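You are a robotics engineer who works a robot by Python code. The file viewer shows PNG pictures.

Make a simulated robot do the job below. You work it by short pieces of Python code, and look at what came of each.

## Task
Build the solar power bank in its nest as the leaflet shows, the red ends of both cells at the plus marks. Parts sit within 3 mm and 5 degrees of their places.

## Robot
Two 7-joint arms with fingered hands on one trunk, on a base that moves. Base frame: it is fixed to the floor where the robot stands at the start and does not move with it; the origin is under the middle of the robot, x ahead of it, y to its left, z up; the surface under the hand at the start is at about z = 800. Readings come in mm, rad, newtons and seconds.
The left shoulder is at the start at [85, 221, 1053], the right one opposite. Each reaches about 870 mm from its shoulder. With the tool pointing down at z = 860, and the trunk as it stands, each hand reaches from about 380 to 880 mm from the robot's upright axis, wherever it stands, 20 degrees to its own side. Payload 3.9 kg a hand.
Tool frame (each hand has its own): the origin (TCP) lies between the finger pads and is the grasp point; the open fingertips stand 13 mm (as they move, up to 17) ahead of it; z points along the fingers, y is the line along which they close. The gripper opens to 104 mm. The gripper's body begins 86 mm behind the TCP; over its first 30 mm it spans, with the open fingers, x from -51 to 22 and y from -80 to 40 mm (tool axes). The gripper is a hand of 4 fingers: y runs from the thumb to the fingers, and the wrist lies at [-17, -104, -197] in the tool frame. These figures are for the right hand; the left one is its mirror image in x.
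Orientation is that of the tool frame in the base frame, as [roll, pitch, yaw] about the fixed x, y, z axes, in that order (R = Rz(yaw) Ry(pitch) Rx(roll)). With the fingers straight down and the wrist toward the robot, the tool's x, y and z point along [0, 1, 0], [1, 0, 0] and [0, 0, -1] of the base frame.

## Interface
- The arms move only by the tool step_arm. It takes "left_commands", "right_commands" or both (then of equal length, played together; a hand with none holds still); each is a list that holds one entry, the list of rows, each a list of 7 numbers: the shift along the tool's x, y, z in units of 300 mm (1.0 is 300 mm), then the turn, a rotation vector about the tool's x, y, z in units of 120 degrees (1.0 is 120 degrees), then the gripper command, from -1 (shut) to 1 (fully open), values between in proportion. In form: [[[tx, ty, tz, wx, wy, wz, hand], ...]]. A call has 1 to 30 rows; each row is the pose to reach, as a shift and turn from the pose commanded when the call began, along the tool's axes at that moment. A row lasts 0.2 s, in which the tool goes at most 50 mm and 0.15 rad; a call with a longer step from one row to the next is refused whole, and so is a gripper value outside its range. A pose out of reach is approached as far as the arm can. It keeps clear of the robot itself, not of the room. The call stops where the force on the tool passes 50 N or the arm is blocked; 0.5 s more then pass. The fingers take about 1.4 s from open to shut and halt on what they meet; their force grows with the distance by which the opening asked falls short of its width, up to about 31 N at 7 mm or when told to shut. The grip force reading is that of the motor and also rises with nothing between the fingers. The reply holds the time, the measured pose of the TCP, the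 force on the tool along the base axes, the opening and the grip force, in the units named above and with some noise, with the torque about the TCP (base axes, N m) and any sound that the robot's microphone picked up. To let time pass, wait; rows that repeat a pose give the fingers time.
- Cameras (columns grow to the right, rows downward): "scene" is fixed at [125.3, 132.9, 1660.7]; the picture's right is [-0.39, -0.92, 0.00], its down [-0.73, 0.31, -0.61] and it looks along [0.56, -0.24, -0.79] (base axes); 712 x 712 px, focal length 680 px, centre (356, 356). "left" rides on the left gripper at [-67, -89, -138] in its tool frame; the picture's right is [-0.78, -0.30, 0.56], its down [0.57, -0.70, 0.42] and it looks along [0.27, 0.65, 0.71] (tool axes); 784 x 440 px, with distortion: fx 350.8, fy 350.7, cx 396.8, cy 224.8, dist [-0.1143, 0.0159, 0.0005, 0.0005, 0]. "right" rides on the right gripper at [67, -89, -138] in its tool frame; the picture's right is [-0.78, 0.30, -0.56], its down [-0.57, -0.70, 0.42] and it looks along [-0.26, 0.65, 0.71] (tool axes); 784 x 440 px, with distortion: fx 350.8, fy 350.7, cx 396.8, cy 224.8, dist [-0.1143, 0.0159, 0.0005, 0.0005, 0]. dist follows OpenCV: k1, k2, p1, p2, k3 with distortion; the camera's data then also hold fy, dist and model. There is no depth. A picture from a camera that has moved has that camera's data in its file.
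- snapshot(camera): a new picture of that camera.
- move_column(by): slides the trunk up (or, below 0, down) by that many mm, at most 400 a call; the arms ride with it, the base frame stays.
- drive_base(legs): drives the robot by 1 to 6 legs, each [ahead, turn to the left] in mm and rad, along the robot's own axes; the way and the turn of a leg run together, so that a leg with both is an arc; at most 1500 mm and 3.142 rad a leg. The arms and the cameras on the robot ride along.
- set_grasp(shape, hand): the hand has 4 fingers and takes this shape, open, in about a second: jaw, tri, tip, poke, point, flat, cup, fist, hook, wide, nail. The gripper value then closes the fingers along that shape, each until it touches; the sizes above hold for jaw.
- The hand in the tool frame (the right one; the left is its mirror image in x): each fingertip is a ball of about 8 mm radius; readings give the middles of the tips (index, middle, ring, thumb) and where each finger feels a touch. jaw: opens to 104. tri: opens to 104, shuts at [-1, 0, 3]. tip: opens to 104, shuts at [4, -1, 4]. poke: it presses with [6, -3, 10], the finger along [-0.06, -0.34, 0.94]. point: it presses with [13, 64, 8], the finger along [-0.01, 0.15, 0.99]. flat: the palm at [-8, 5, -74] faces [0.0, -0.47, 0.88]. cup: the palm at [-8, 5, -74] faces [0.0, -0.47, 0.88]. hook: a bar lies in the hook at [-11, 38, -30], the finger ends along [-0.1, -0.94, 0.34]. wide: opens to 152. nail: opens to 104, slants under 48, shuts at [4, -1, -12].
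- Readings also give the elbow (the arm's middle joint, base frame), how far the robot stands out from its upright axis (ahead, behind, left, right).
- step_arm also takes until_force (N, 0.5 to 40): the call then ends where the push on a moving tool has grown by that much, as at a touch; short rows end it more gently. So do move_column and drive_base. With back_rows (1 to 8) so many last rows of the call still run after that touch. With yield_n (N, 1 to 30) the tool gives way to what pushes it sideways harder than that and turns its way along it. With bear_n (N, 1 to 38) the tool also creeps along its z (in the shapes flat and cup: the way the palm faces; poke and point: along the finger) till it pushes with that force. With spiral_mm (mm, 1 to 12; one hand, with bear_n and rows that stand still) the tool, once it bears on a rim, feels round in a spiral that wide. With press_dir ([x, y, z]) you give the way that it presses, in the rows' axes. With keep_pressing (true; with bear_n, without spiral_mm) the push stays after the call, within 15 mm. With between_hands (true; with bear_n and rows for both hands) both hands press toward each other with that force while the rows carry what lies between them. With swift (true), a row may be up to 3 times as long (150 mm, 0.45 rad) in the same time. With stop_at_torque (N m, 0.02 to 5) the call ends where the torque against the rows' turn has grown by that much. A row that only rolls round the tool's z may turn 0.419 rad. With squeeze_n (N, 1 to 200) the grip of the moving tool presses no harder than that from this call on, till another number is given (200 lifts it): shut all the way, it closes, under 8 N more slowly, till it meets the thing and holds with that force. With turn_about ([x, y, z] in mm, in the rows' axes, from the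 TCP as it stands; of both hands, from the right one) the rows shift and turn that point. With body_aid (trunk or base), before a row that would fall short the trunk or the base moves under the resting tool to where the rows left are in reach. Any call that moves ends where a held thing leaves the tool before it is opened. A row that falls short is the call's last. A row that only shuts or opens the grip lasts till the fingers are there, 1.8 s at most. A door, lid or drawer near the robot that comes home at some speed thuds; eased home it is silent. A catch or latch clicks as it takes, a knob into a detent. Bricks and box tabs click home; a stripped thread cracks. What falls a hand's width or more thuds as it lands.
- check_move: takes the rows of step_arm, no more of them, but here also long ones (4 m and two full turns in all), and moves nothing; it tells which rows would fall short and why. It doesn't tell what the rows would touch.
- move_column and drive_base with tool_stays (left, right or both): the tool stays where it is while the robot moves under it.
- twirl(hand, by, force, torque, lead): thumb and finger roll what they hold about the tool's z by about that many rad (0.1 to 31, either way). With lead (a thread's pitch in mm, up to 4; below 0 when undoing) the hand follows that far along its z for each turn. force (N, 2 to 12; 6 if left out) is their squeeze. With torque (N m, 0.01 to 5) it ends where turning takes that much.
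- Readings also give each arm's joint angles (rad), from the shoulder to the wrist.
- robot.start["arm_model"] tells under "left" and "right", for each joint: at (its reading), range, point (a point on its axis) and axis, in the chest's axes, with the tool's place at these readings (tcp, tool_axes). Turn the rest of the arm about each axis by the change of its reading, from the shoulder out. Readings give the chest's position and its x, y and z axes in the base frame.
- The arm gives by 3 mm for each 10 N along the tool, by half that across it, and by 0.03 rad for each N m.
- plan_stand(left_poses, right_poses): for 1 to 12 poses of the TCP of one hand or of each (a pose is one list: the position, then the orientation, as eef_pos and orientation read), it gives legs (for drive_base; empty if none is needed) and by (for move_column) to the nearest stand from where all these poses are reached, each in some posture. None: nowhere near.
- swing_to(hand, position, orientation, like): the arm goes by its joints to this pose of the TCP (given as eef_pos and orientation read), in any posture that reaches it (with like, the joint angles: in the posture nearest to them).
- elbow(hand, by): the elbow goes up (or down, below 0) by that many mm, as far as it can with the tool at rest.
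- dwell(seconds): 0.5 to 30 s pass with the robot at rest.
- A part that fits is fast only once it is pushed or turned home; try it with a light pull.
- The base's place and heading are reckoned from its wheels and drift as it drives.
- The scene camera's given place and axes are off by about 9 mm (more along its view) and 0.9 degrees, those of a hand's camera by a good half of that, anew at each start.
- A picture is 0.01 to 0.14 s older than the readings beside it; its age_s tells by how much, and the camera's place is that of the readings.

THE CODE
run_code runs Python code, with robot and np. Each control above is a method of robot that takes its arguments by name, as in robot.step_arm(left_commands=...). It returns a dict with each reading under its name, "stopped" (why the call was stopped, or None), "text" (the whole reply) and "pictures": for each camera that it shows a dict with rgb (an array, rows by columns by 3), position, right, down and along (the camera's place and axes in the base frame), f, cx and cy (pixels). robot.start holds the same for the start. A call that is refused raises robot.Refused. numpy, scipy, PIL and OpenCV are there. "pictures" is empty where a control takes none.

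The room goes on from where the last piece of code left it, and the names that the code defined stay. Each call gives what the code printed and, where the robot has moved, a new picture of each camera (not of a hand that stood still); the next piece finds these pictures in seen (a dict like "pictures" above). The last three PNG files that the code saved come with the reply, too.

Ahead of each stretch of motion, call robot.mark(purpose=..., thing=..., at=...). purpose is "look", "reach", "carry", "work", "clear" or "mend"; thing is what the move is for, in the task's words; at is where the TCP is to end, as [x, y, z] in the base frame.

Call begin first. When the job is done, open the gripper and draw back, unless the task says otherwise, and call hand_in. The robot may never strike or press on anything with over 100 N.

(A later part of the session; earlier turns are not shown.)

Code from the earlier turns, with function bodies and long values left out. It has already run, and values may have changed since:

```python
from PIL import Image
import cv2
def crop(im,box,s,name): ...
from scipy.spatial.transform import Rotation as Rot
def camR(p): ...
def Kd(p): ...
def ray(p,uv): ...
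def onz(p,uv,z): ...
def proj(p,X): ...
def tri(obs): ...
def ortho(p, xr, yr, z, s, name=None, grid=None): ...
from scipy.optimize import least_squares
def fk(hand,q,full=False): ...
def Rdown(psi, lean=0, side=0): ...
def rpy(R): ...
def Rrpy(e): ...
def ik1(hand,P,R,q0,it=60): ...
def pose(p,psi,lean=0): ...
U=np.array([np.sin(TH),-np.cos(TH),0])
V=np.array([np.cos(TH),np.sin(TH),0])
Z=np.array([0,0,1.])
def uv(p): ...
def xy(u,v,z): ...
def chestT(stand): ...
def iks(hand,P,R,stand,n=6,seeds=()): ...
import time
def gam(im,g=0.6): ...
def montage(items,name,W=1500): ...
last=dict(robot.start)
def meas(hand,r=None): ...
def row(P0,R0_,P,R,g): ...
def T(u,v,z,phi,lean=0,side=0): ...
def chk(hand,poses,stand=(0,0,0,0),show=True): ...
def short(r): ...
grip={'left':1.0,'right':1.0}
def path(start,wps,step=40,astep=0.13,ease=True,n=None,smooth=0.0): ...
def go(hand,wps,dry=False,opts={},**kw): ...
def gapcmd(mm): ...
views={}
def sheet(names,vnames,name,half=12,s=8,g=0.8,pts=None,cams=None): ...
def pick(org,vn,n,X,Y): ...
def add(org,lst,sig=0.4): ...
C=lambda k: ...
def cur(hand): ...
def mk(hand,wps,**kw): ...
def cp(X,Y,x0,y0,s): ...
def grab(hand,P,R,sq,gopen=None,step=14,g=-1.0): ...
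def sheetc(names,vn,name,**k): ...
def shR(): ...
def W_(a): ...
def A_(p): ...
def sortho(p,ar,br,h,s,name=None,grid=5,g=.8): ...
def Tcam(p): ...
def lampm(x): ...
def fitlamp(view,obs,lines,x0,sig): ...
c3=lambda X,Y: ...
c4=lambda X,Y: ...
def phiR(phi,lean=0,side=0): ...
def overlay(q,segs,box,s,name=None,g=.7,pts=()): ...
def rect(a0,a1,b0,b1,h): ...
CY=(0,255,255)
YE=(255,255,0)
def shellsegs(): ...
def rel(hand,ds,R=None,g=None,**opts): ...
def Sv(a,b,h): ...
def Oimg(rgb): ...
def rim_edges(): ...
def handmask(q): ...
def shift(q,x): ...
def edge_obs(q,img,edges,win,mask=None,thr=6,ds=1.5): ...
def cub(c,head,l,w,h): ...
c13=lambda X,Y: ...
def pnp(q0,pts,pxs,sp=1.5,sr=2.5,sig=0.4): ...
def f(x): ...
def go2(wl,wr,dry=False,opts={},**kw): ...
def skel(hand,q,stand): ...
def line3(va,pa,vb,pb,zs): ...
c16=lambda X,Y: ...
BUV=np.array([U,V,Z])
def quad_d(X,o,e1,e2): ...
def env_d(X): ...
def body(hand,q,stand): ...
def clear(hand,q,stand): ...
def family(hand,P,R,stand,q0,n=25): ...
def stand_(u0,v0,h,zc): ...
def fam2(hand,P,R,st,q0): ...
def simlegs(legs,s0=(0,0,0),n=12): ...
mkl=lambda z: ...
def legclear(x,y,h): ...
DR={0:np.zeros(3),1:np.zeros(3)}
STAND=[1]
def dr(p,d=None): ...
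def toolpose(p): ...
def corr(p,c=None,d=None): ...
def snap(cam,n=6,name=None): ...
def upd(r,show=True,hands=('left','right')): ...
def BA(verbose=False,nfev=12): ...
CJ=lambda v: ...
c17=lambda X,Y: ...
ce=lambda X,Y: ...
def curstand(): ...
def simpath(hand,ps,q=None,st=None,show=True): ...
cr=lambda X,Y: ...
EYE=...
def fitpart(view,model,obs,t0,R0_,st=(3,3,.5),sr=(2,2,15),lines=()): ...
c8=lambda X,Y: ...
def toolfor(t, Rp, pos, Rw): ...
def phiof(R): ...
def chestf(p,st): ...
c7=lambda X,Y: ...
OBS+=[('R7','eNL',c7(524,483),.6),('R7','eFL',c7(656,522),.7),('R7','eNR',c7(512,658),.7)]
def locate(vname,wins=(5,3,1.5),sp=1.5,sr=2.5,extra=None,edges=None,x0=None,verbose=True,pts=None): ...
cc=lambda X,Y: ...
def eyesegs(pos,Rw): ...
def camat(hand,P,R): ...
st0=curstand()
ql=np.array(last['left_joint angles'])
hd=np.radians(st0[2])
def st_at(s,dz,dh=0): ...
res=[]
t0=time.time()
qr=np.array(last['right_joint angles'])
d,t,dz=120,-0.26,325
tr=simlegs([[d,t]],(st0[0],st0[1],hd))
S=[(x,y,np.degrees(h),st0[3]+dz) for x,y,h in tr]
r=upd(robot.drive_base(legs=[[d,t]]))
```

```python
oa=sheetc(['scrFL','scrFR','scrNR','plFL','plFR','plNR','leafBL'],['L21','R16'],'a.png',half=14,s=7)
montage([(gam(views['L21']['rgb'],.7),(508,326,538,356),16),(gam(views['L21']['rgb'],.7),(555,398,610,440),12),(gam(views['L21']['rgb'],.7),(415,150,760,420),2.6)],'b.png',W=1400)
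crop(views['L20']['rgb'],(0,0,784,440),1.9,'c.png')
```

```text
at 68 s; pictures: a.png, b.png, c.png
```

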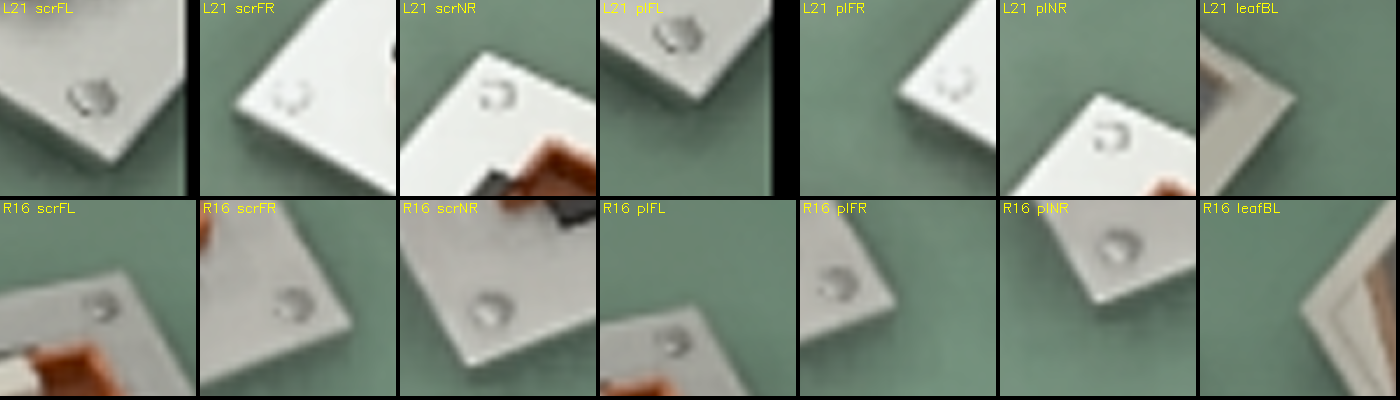

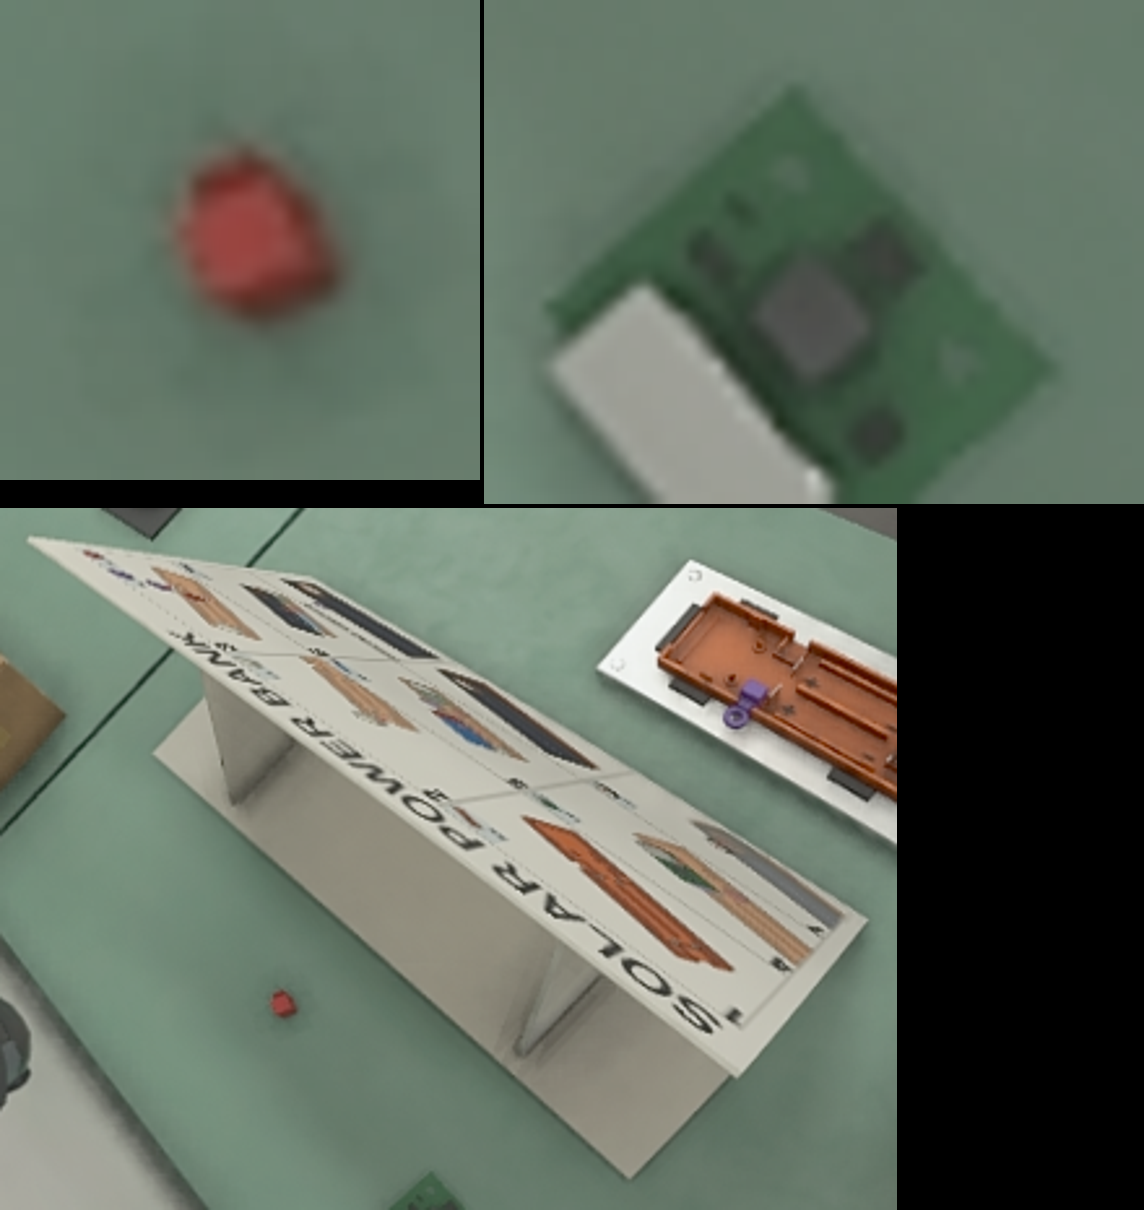

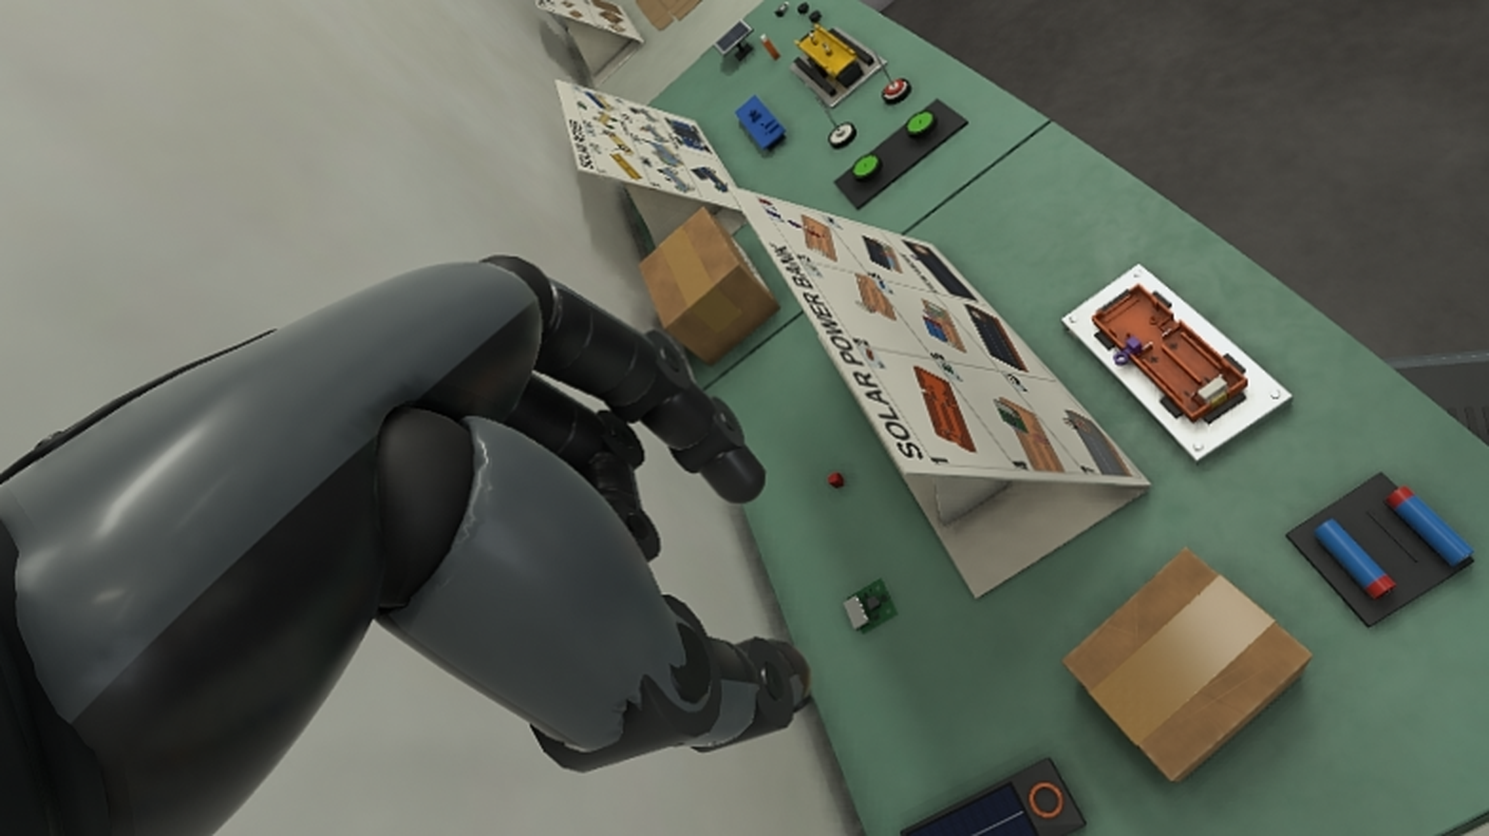

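```python
add(oa,[('L21','scrFL',93,98),('L21','scrFR',293,96),('L21','scrNR',496,95),('L21','plFL',697,104),('L21','plFR',894,93),('L21','plNR',1099,89),('L21','leafBL',1299,98),
 ('R16','scrFL',102,306),('R16','scrFR',294,305),('R16','scrNR',492,310),('R16','plFL',694,303),('R16','plFR',899,304),('R16','plNR',1097,307),('R16','leafBL',1297,309)],0.45)
cb=lambda X,Y:cp(X,Y-508,415,150,2.6)
OBS+=[('L21','leafFoot',cb(629,1179),0.7),('L18','leafFoot',(427.3,249),0.7)]
BA()
def tortho(q,ur,vr,z,s,g=.7,grid=5):
    a=np.arange(ur[0],ur[1],1/s); b=np.arange(vr[1],vr[0],-1/s); A,B=np.meshgrid(a,b)
    X=A.ravel()[:,None]*U+B.ravel()[:,None]*V+z*Z; u=proj(q,X).astype(np.float32)
    im=np.ascontiguousarray(cv2.remap(gam(q['rgb'],g),u[:,0].reshape(A.shape),u[:,1].reshape(A.shape),cv2.INTER_CUBIC)); ov=im.copy()
    for x in np.arange(np.ceil(ur[0]/grid)*grid,ur[1],grid): c=int(round((x-ur[0])*s)); cv2.line(ov,(c,0),(c,im.shape[0]),(0,255,255),1)
    for y in np.arange(np.ceil(vr[0]/grid)*grid,vr[1],grid): r=int(round((vr[1]-y)*s)); cv2.line(ov,(0,r),(im.shape[1],r),(0,255,255),1)
    im=cv2.addWeighted(im,0.8,ov,0.2,0)
    for x in np.arange(np.ceil(ur[0]/grid)*grid,ur[1],grid): cv2.putText(im,'%d'%x,(int((x-ur[0])*s)+2,12),0,0.4,(255,255,255),1)
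    for y in np.arange(np.ceil(vr[0]/grid)*grid,vr[1],grid): cv2.putText(im,'%d'%y,(2,int((vr[1]-y)*s)-2),0,0.4,(255,255,255),1)
    return im
Image.fromarray(np.hstack([tortho(CJ(v),(470,515),(825,870),818,11) for v in ('L21','L20','L16')])).save('a.png')
q=CJ('L21')
print('strut feet',uv(onz(q,cb(520,1056),803)),uv(onz(q,cb(232,806),803)),'foot plate',uv(onz(q,cb(629,1179),802)),uv(onz(q,cb(153,754),802)))
print('top corners',uv(tri([(q,cb(738,1077)),(CJ('L16'),(208,58))])[0]),uv(tri([(q,cb(27,538)),(CJ('R2'),(614,146))])[0]))
print('table back edge',[uv(onz(q,p,800)) for p in [(400,292),(450,360),(505,435)]])
```

```text
left [ 4.15  0.75  6.06  4.89  2.1  -3.41] +- [0.6  0.56 0.91 1.46 1.32 1.36]
right [-4.72  3.11 -8.17  1.25 -0.53  3.98] +- [0.75 0.71 0.97 1.59 1.6  1.5 ]
scene [ 2.47 -7.95  9.74 -7.09  5.33  7.87] +- [2.86 3.71 1.67 3.68 2.77 2.02]
drift 1 [-1.25  1.36  2.67] [0.63 0.63 1.45]
drift 2 [-1.18  2.11  4.58] [1.08 1.18 2.39]
rms 0.4754884627383744 tips [ 1.36 -0.84 -0.6   0.22 -0.56 -0.33 -0.17  0.27 -1.39  2.66  0.32 -0.64] maxjit (np.float64(0.9), 'R10')
shell {'c': array([ 604.3 , -188.69,  825.62]), 'th': np.float64(21.618317409666147)}
strut feet [379.63 767.8  803.  ] [632.96 771.02 803.  ] foot plate [296.54 777.69 802.  ] [717.34 781.75 802.  ]
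top corners [ 297.11  736.91 1063.55] [ 720.17  740.58 1064.83]
table back edge [array([773.67, 975.1 , 800.  ]), array([574.74, 977.15, 800.  ]), array([412.45, 980.09, 800.  ])]
at 68 s; pictures: a.png
```

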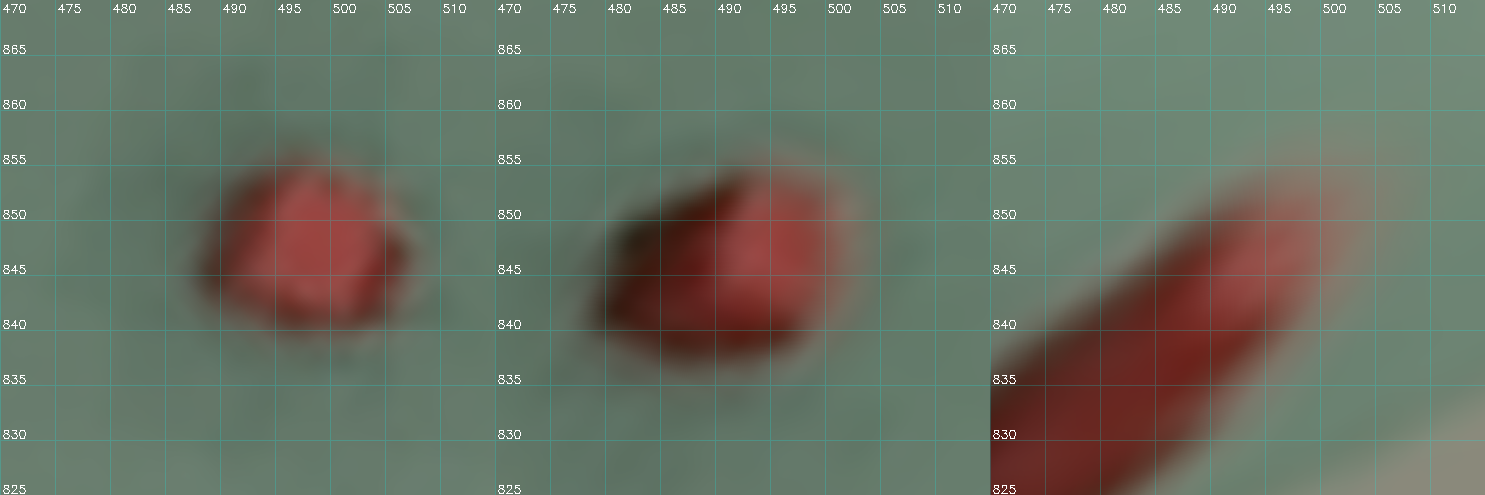

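```python
def tri_d(X,u0):
    # thin triangular rib in the plane u=u0 with corners (v,z)
    A=np.array([585,802.]);B=np.array([770,802.]);Cc=np.array([708,1015.]); p=X[:,1:]
    def sd(a,b):
        t=np.clip((p-a)@(b-a)/((b-a)@(b-a)),0,1); return np.linalg.norm(p-a-t[:,None]*(b-a),axis=1),(b-a)[0]*(p-a)[:,1]-(b-a)[1]*(p-a)[:,0]
    r=[sd(A,B),sd(B,Cc),sd(Cc,A)]; d=np.minimum.reduce([x[0] for x in r]); ins=np.all([x[1]>0 for x in r],0)
    return np.hypot(np.where(ins,0,d),X[:,0]-u0)-2
def env_d(X):
    X=X@BUV.T; D={}
    D['leaflet']=quad_d(X,np.array([297,584,805.]),np.array([423,3.5,0.]),np.array([0,154,260.]))-2
    D['strut']=np.minimum(tri_d(X,380),tri_d(X,633))
    c=np.array([150.4,655.6]); e=np.array([0.975,0.222]); n=np.array([-0.222,0.975]); d=X[:,:2]-c
    q=np.stack([np.abs(d@e)-55,np.abs(d@n)-66,X[:,2]-883],1); D['box']=np.linalg.norm(np.maximum(q,0),axis=1)+np.minimum(q.max(1),0)
    D['wall']=972-X[:,1]
    return D
st=curstand(); ql=np.array(last['left_joint angles']); P0,R0_=cur('left')
for phi in (-90,-99,-108):
  for lean in (0,8):
    s=''
    for side in (6,0,-6,-12):
        ps=path((P0,R0_,0),[(*T(485,845,1050,phi,lean,side),0),(*T(497,847,900,phi,lean,side),0),(*T(497,847,815,phi,lean,side),0)],smooth=.3)
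        o=simpath('left',ps,ql,st,False); s+=' | %d: %s %s e%.0f J4 %.2f'%(side,min(x[0] for x in o)[0],o[-1][0],max(x[1] for x in o),o[-1][2][3])
    print(phi,lean,s)
```

```text
-90 0  | 6: -10 (-5, 'leaflet', 'fore') e0 J4 1.31 | 0: 14 (24, 'leaflet', 'fore') e0 J4 1.16 | -6: 27 (34, 'wall', 'wrist') e0 J4 0.99 | -12: 11 (16, 'wall', 'wrist') e0 J4 0.76
-90 8  | 6: -3 (5, 'strut', 'cam') e0 J4 1.22 | 0: 12 (21, 'strut', 'cam') e0 J4 1.06 | -6: 26 (36, 'strut', 'cam') e0 J4 0.90 | -12: 14 (14, 'wall', 'wrist') e0 J4 0.68
-99 0  | 6: 15 (22, 'leaflet', 'fore') e0 J4 1.19 | 0: 27 (37, 'wall', 'wrist') e0 J4 1.03 | -6: 15 (19, 'wall', 'wrist') e0 J4 0.83 | -12: -4 (1, 'wall', 'wrist') e0 J4 0.49
-99 8  | 6: 17 (26, 'strut', 'cam') e0 J4 1.05 | 0: 27 (36, 'wall', 'wrist') e0 J4 0.90 | -6: 15 (15, 'wall', 'wrist') e0 J4 0.70 | -12: -4 (-4, 'wall', 'wrist') e0 J4 0.31
-108 0  | 6: 27 (38, 'leaflet', 'fore') e0 J4 1.06 | 0: 19 (23, 'wall', 'wrist') e0 J4 0.88 | -6: 1 (5, 'wall', 'wrist') e0 J4 0.63 | -12: -17 (-7, 'wall', 'wrist') e9 J4 0.48
-108 8  | 6: 27 (35, 'wall', 'wrist') e0 J4 0.88 | 0: 15 (16, 'wall', 'wrist') e0 J4 0.70 | -6: -4 (-4, 'wall', 'wrist') e0 J4 0.30 | -12: -19 (-3, 'wall', 'wrist') e20 J4 0.28
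at 68 s; pictures: none, as the robot has not moved
```

```python
wl=[(*T(478,840,1080,-99),gapcmd(32)),(*T(497,849,900,-99),gapcmd(32))]
simpath('left',mk('left',wl,smooth=.4,step=35)[1])
r=go('left',wl,smooth=.4,step=35)
print(clear('left',last['left_joint angles'],curstand()),r['chest position'])
p=snap('left',8,'L22')
c=proj(C('L22'),xy(497.5,847.5,812))[0].astype(int); print(c)
montage([(gam(p['rgb'],.6),(c[0]-25,c[1]-25,c[0]+25,c[1]+25),14)],'a.png')
Image.fromarray(tortho(C('L22'),(475,520),(825,870),818,16,g=.6)).save('b.png')
```

```text
left min clear (27, 'wall', 'wrist') end (32, 'leaflet', 'cam') maxerr 0.3 q_end [ 0.86  1.27 -1.44  1.38  2.34 -0.49 -1.16]
t 71.5 stopped: None
left xyz [ 971.3 -151.4  899. ] uvz [496.85 848.23 899.  ] phi -99.2 zaxis [ 0.   -0.01 -1.  ] F [0.6, -0.4, 0.2] gap 31.7 gf 0.0
  > left joints allow a turn about the tool's z of: [1.047, -0.349]
   cam-derived uvz [491.34 847.81 899.66] shell [ 95.04 354.52  74.05] phi -98.94 [0.0052, -0.0016, -1.0] tips [[-9.4, 22.8, 3.8], [10.9, -3.7, -46.0], [29.6, -7.3, -53.7], [-0.1, -25.9, 2.7]] q [0.85, 1.283, -1.426, 1.389, 2.327, -0.487, -1.157]
(30, 'leaflet', 'cam') [306.5, -218.0, 1370.0]
[457 326]
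at 71 s; pictures: scene, left, a.png, b.png
```

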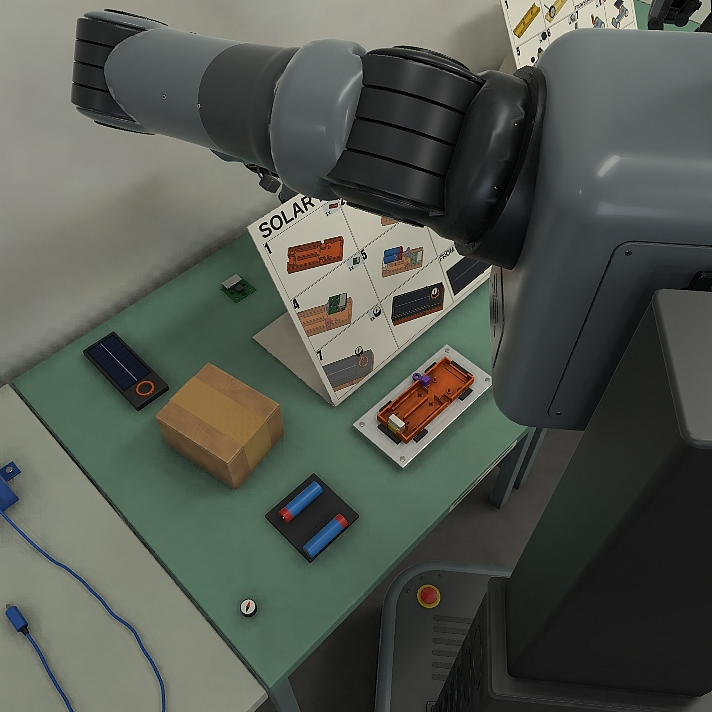

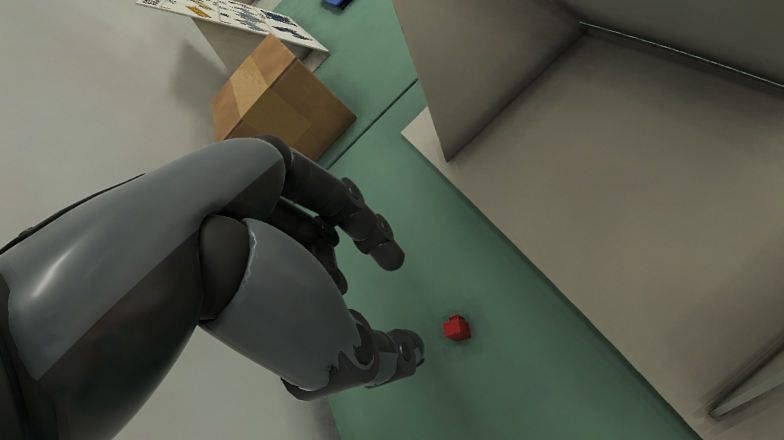

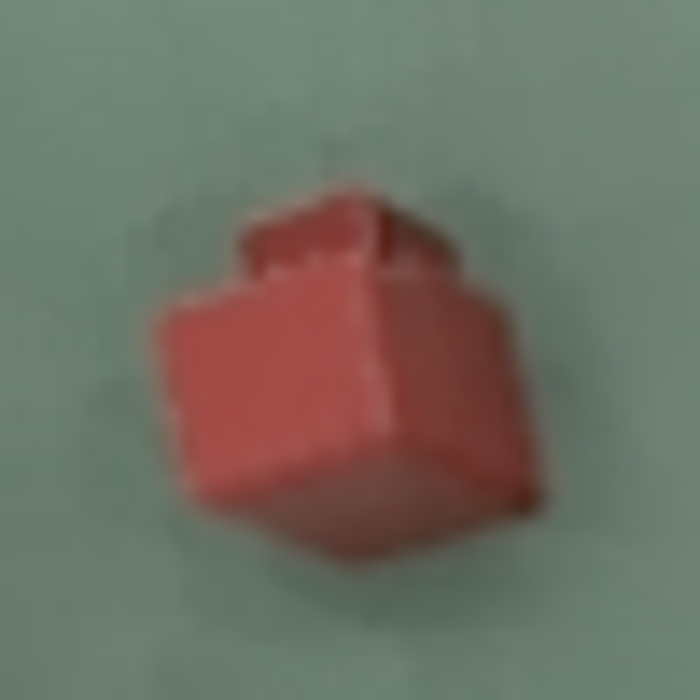

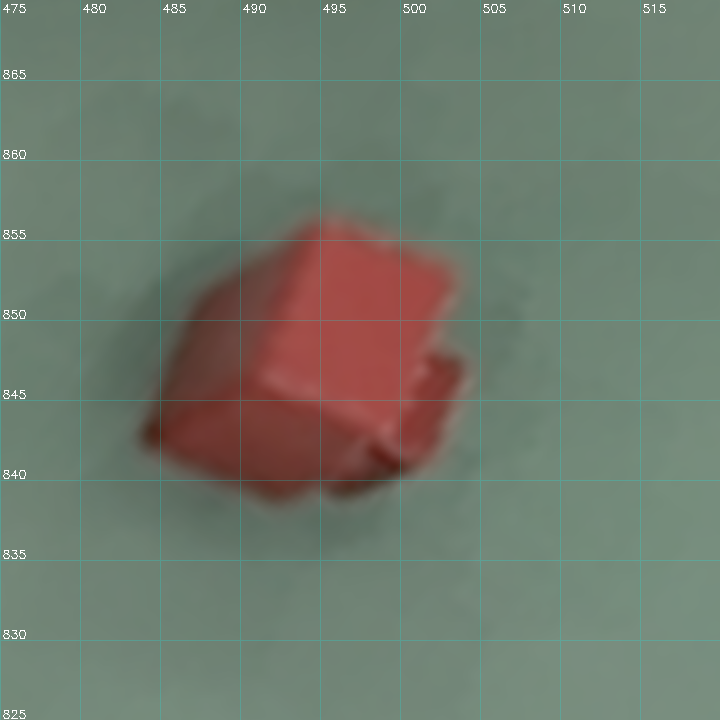

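```python
BTN={k:v for k,v in EYE.items() if k!='RC'}
def fitworld(q,model,obs,pos,phi,sz=0.3,free=()):
    def pose(x): return pos+x[:3],Rot.from_euler('z',phi+x[3],degrees=True).as_matrix()@np.array([U,V,Z]).T
    def f(x):
        t,R=pose(x); return np.concatenate([(proj(q,t+R@np.array(model[k],float))[0]-px)/0.5 for k,px in obs.items()]+[[x[2]/sz]])
    s=least_squares(f,np.zeros(4)); t,R=pose(s.x); print('pos',uv(t),'phi %.1f'%(phi+s.x[3]),'res',s.fun.round(1)); return t,R,phi+s.x[3]
cb=lambda X,Y:cp(X,Y,432,301,14)
Bp,Br,Bphi=fitworld(C('L22'),BTN,dict(eNL=cb(365,252),eNR=cb(150,318),eFL=cb(392,438),eFR=cb(187,503),botFL=cb(548,508),botFR=cb(355,572),botSL=cb(512,305),NL=cb(362,182),NR=cb(236,245)),xy(497,849,818),-114.5)
Rg=Rdown(21.5+Bphi+16); mid=np.array([-3.8,-2.2,0]); cen=Bp+Br@[0,2.8,0]
Pg=cen-Rg@mid; Pg[2]=812.5
r=go('left',[(Pg+[0,0,22],Rg,gapcmd(27))],step=24)
print(clear('left',last['left_joint angles'],curstand()))
p=snap('left',8,'L23'); P,R=toolpose(p); print('off',uv(P-Pg))
def btnsegs(pos,Rw):
    m={k:pos+Rw@np.array(v) for k,v in BTN.items()}
    return [(YE,[m[k] for k in ('eNL','eNR','eFR','eFL','eNL')]),(YE,[m['NL'],m['NR']]),(YE,[m['botSL'],m['botFL'],m['botFR']])]
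overlay(C('L23'),btnsegs(Bp,Br),(365,235,465,355),9,'a.png',g=.6,pts=[(CY,P+R@p['tips'][0]),(CY,P+R@p['tips'][3])]);
```

```text
pos [497.2 849.7 818. ] phi -111.5 res [-1.1 -0.6  0.4 -0.1  0.9  0.2  0.3  0.4  0.6  0.4 -0.7  0.3 -1.3 -0.3  0.1  1.4  0.8 -1.7 -0. ]
t 72.9 stopped: None
left xyz [ 978.4 -159.8  834.7] uvz [507.27 851.75 834.7 ] phi -95.9 zaxis [ 0. -0. -1.] F [0.0, 1.2, -0.3] gap 26.9 gf 0.1
  > left joints allow a turn about the tool's z of: [0.524, -0.698]
   cam-derived uvz [503.78 851.63 834.36] shell [107.48 358.31   8.74] phi -95.74 [-0.0014, -0.0012, -1.0] tips [[-8.4, 21.2, 3.4], [10.9, -3.7, -46.0], [29.6, -7.3, -53.7], [-0.1, -23.3, 4.1]] q [0.756, 1.063, -1.356, 1.114, 2.344, -0.487, -1.243]
(38, 'wall', 'wrist')
off [ 1.42 -0.62 21.86]
at 73 s; pictures: scene, left, a.png
```

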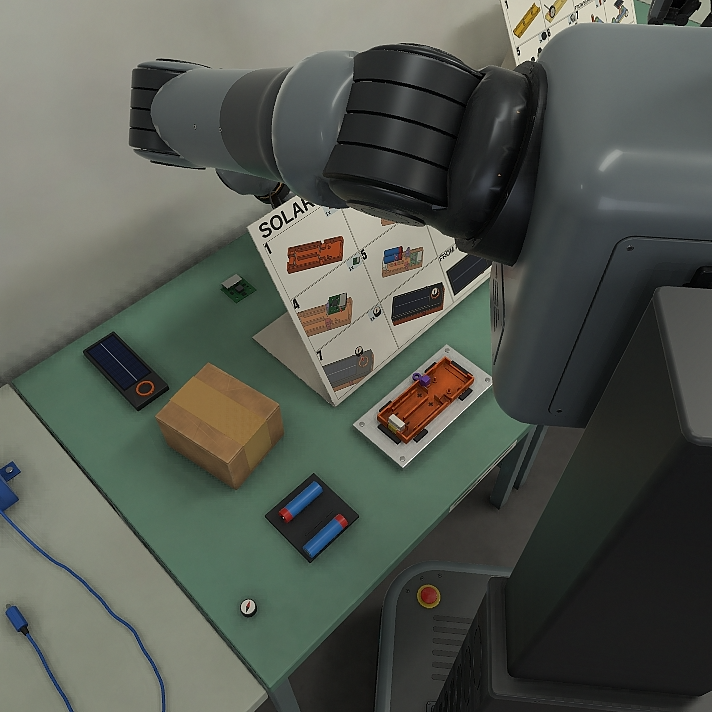

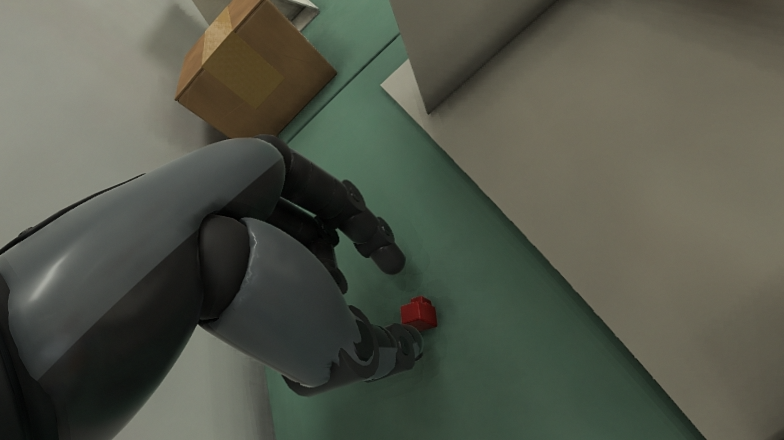

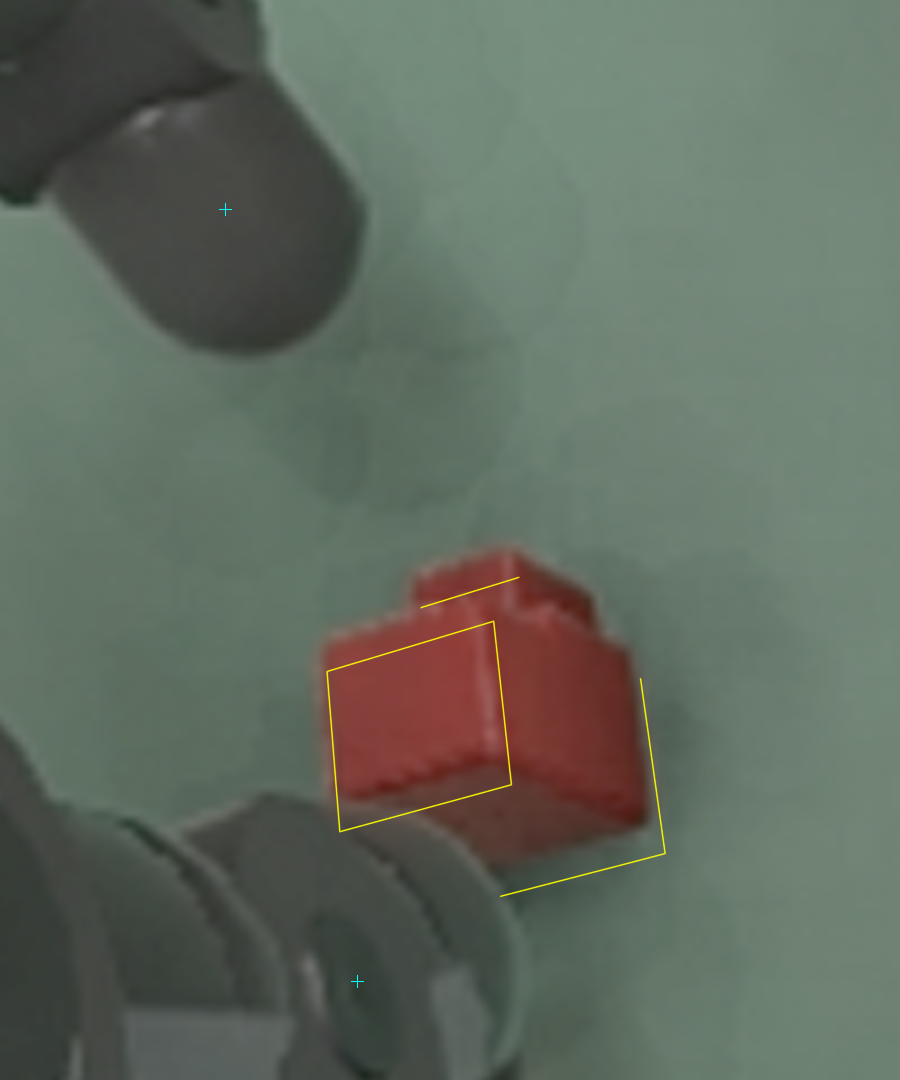

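```python
cb=lambda X,Y:cp(X,Y,365,235,9)
Bp,Br,Bphi=fitworld(C('L23'),BTN,dict(eNL=cb(482,597),eNR=cb(318,643),eFL=cb(498,757),eFR=cb(332,803),botFL=cb(651,825),botSL=cb(631,650),NL=cb(512,546),NR=cb(411,578)),Bp,Bphi)
P0,R0_=cur('left'); Rg=Rdown(21.5+Bphi+15.5); cen=Bp+Br@[0,2.8,0]; Pg=cen-Rg@np.array([-3.9,-1.5,0]); d=Pg-P0; d[2]=0; print(uv(d))
zs=[3,8,13,17,19.5,21.5,23,24.5]
r=rel('left',[d*min(1,(i+1)/2)+[0,0,-z] for i,z in enumerate(zs)],R=Rg,until_force=1.5)
p=snap('left',8,'L24'); P,R=toolpose(p)
overlay(C('L24'),[],(355,225,455,345),9,'a.png',g=.6,pts=[(CY,P+R@p['tips'][0]),(CY,P+R@p['tips'][3])]);
```

```text
pos [499.06 849.48 818.  ] phi -112.2 res [ 0.3 -0.8 -0.  -0.3  0.3 -0.3 -0.7 -0.5  0.4  0.3 -0.1  0.4 -0.4  1.   0.3  0.4 -0. ]
[-0.18  0.49  0.  ]
t 75.0 stopped: stopped in row 8 (left hand): the force on the tool changed by as much as was asked; the commanded pose now lies on the row's line, as far along as the tool got
left xyz [ 978.7 -160.8  813.3] uvz [508.31 851.67 813.3 ] phi -96.9 zaxis [-0. -0. -1.] F [-0.2, 0.0, 0.1] gap 26.1 gf 0.1
  > left_touch: [-, -, -, [-3.8, -25.9, 13.3]]
  > left joints allow a turn about the tool's z of: [0.349, -0.698]
  > stopped in row 8 (left hand): the force on the tool changed by as much as was asked; the commanded pose now lies on the row's line, as far along as the tool got
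   cam-derived uvz [504.49 852.55 813.03] shell [108.19 359.23 -12.58] phi -96.79 [-0.0024, -0.0021, -1.0] tips [[-8.4, 21.2, 3.4], [10.9, -3.7, -46.0], [29.6, -7.3, -53.7], [0.0, -22.1, 2.9]] q [0.717, 0.972, -1.286, 0.979, 2.335, -0.543, -1.319]
at 75 s; pictures: scene, left, a.png
```

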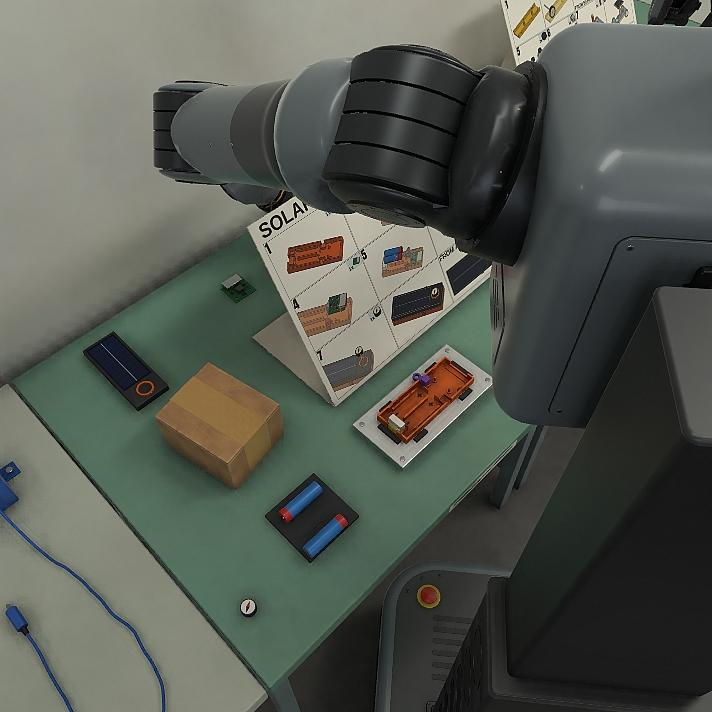

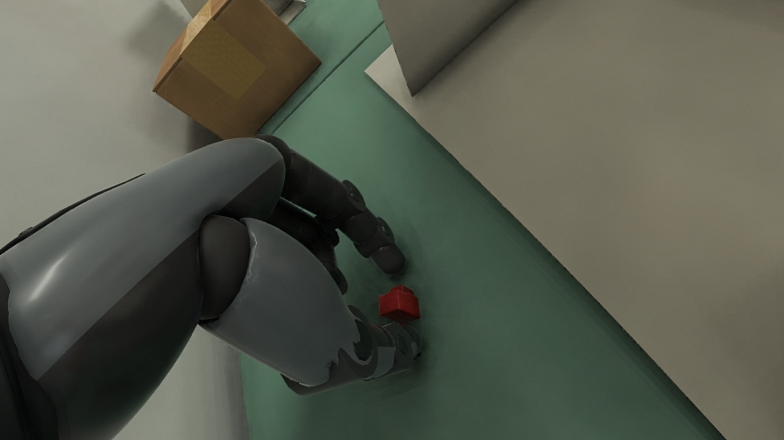

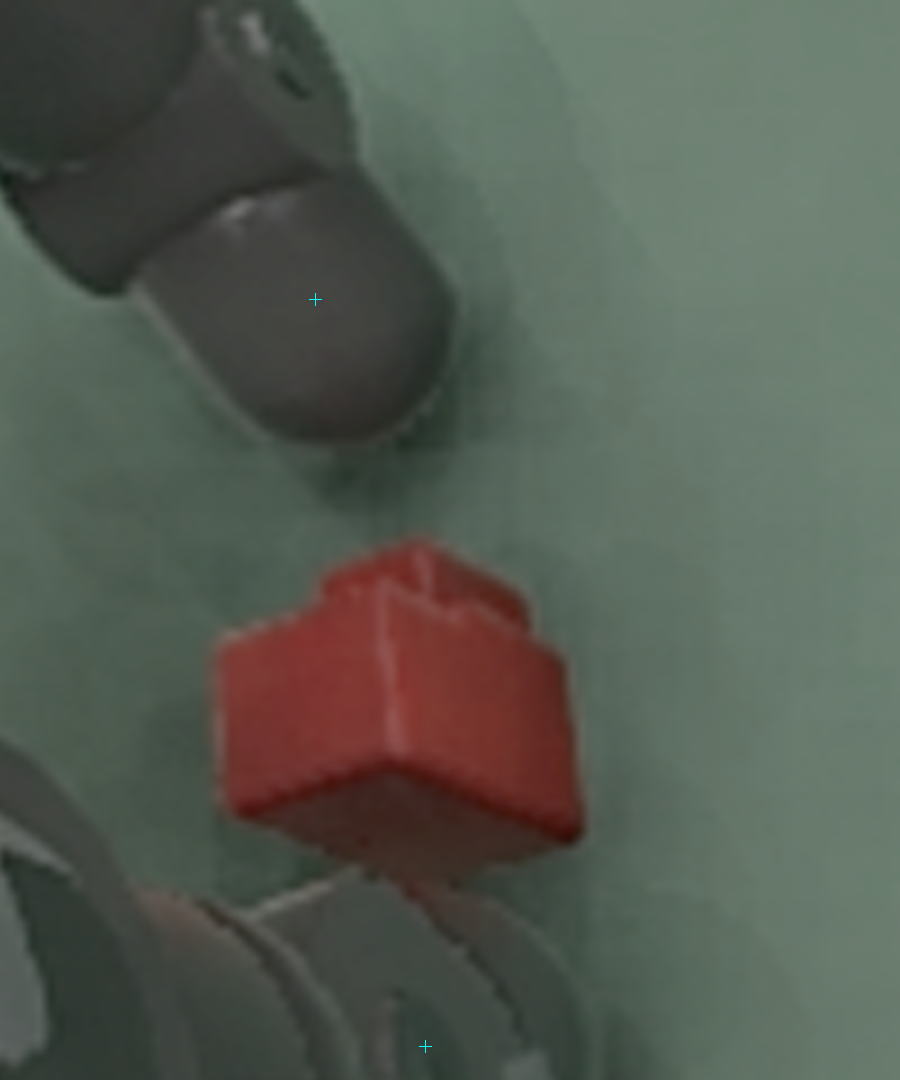

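```python
cb=lambda X,Y:cp(X,Y,355,225,9)
Bp,Br,Bphi=fitworld(C('L24'),BTN,dict(eNL=cb(383,578),eNR=cb(211,640),eFL=cb(397,757),eFR=cb(226,810),botFL=cb(587,836),botSL=cb(566,652),NL=cb(424,537),NR=cb(320,580)),Bp,Bphi)
P0,R0_=cur('left'); loc=lambda v:Br.T@(P0+R0_@np.array(v)-Bp)
print('tips in button frame: now',loc(views['L24']['tips'][0]),loc(views['L24']['tips'][3]),'at touch',loc((-7.8,13.5,4.3)),loc((0,-16.5,3)))
dx=-(loc((-7.8,13.5,4.3))[0]+loc((0,-16.5,3))[0])/2; print(dx)
Rg=R0_@Rot.from_euler('x',2.5,degrees=True).as_matrix(); print('index drop',(Rg@[0,21,0]-R0_@[0,21,0])[2])
d=Br@[np.clip(dx,-1.5,1.5),0,-0.5]
r=rel('left',[d,d,d],R=Rg,g=[grip['left'],grip['left'],-1],squeeze_n=7)
p=snap('left',8,'L25'); crop(gam(p['rgb'],.6),(355,225,455,345),9,'a.png')
```

```text
pos [498.09 849.43 817.96] phi -111.5 res [ 0.8  0.  -0.2  0.   1.4 -0.8 -1.2  0.4 -0.1  0.8 -0.9 -0.  -0.1  0.4 -0.1 -0.9 -0.1]
tips in button frame: now [-2.55 27.46 -8.27] [  0.42 -16.55  -7.86] at touch [-1.16 19.87 -9.19] [ -1.01 -11.13  -7.95]
1.0840670905711711
index drop -0.9160310681912
t 76.9 stopped: None
left xyz [ 979.  -160.6  814. ] uvz [508.23 852.02 814.  ] phi -96.9 zaxis [-0.01  0.04 -1.  ] F [-0.7, -1.0, 3.7] gap 8.9 gf 6.8
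  > left_mean force: [0.01, -0.73, 2.84]
  > left_touch: [[-8.3, 8.9, 6.9], -, -, [-1.8, -8.5, 2.5]]
  > right_mean force: [0.18, -0.06, -0.16]
  > left joints allow a turn about the tool's z of: [0.349, -0.349]
   cam-derived uvz [503.9  852.75 813.62] shell [107.6  359.43 -12.  ] phi -96.73 [-0.0105, 0.0409, -0.9991] tips [[-8.6, 12.0, 4.2], [10.3, -2.8, -51.0], [30.0, -7.6, -59.0], [0.7, -13.5, 2.6]] q [0.756, 0.977, -1.354, 1.002, 2.295, -0.522, -1.241]
at 77 s; pictures: scene, left, a.png
```

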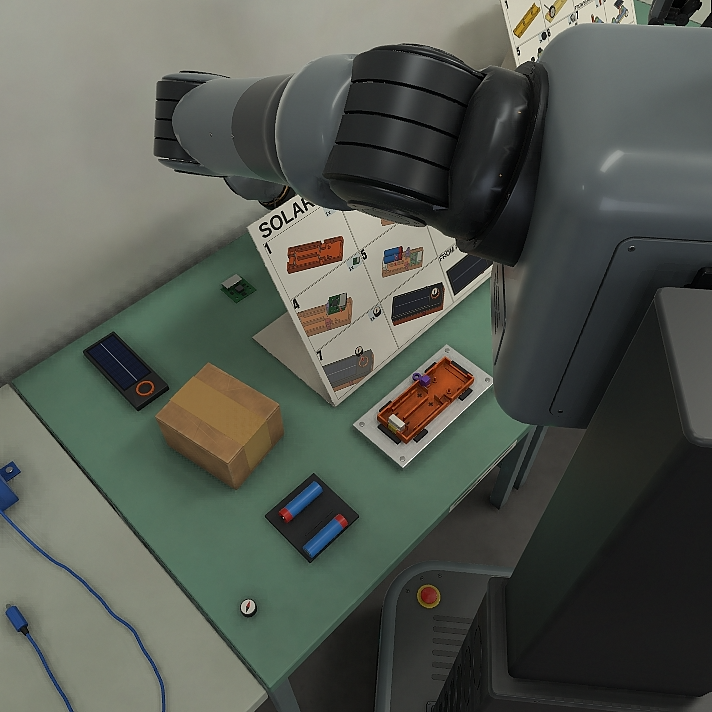

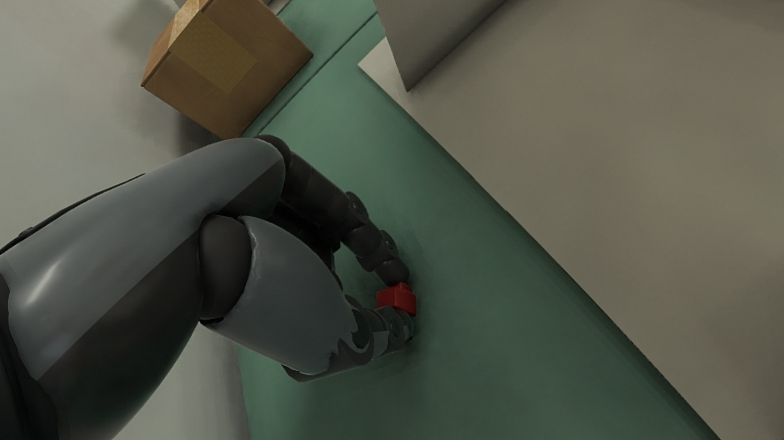

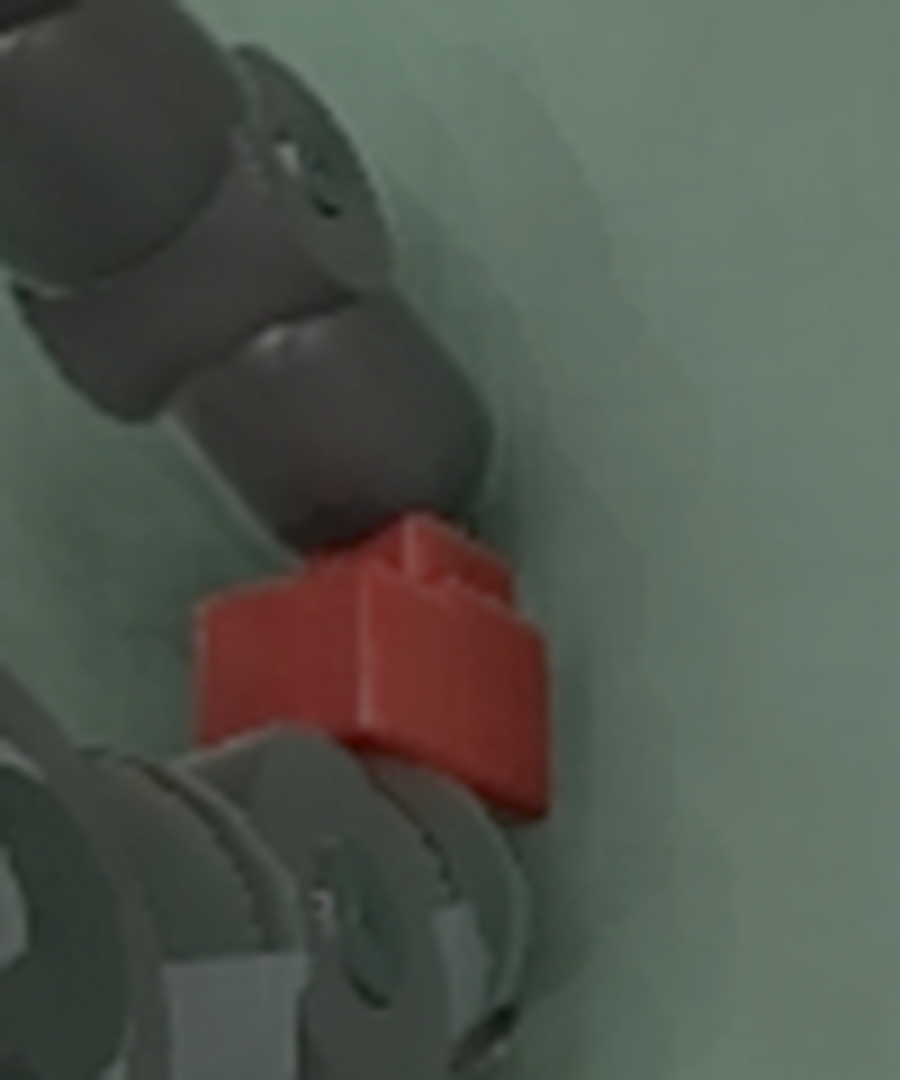

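```python
robot.mark(purpose='carry',thing='red button to the near slot',at=[float(x) for x in W_((17.7,-22,3))])
r=rel('left',[(0,0,z) for z in (4,11,20,30,40)])
p=snap('left',8,'L26'); crop(gam(p['rgb'],.6),(355,225,455,345),9,'a.png')
print(clear('left',last['left_joint angles'],curstand()))
```

```text
t 78.4 stopped: None
left xyz [ 977.8 -160.2  852.8] uvz [507.42 851.05 852.8 ] phi -96.9 zaxis [-0.01  0.04 -1.  ] F [-0.2, 0.1, 0.2] gap 10.3 gf 7.4
  > left_touch: [[-6.1, 6.9, 4.2], -, -, [-1.2, -8.8, 3.1]]
  > left joints allow a turn about the tool's z of: [0.698, -0.175]
   cam-derived uvz [503.09 852.26 854.33] shell [106.79 358.94  28.72] phi -96.79 [-0.0117, 0.0421, -0.999] tips [[-8.0, 12.0, 3.5], [10.9, -1.6, -56.7], [29.7, -4.8, -64.1], [0.7, -13.5, 2.6]] q [0.819, 1.115, -1.424, 1.204, 2.251, -0.478, -1.107]
(36, 'wall', 'wrist')
at 78 s; pictures: scene, left, a.png
```

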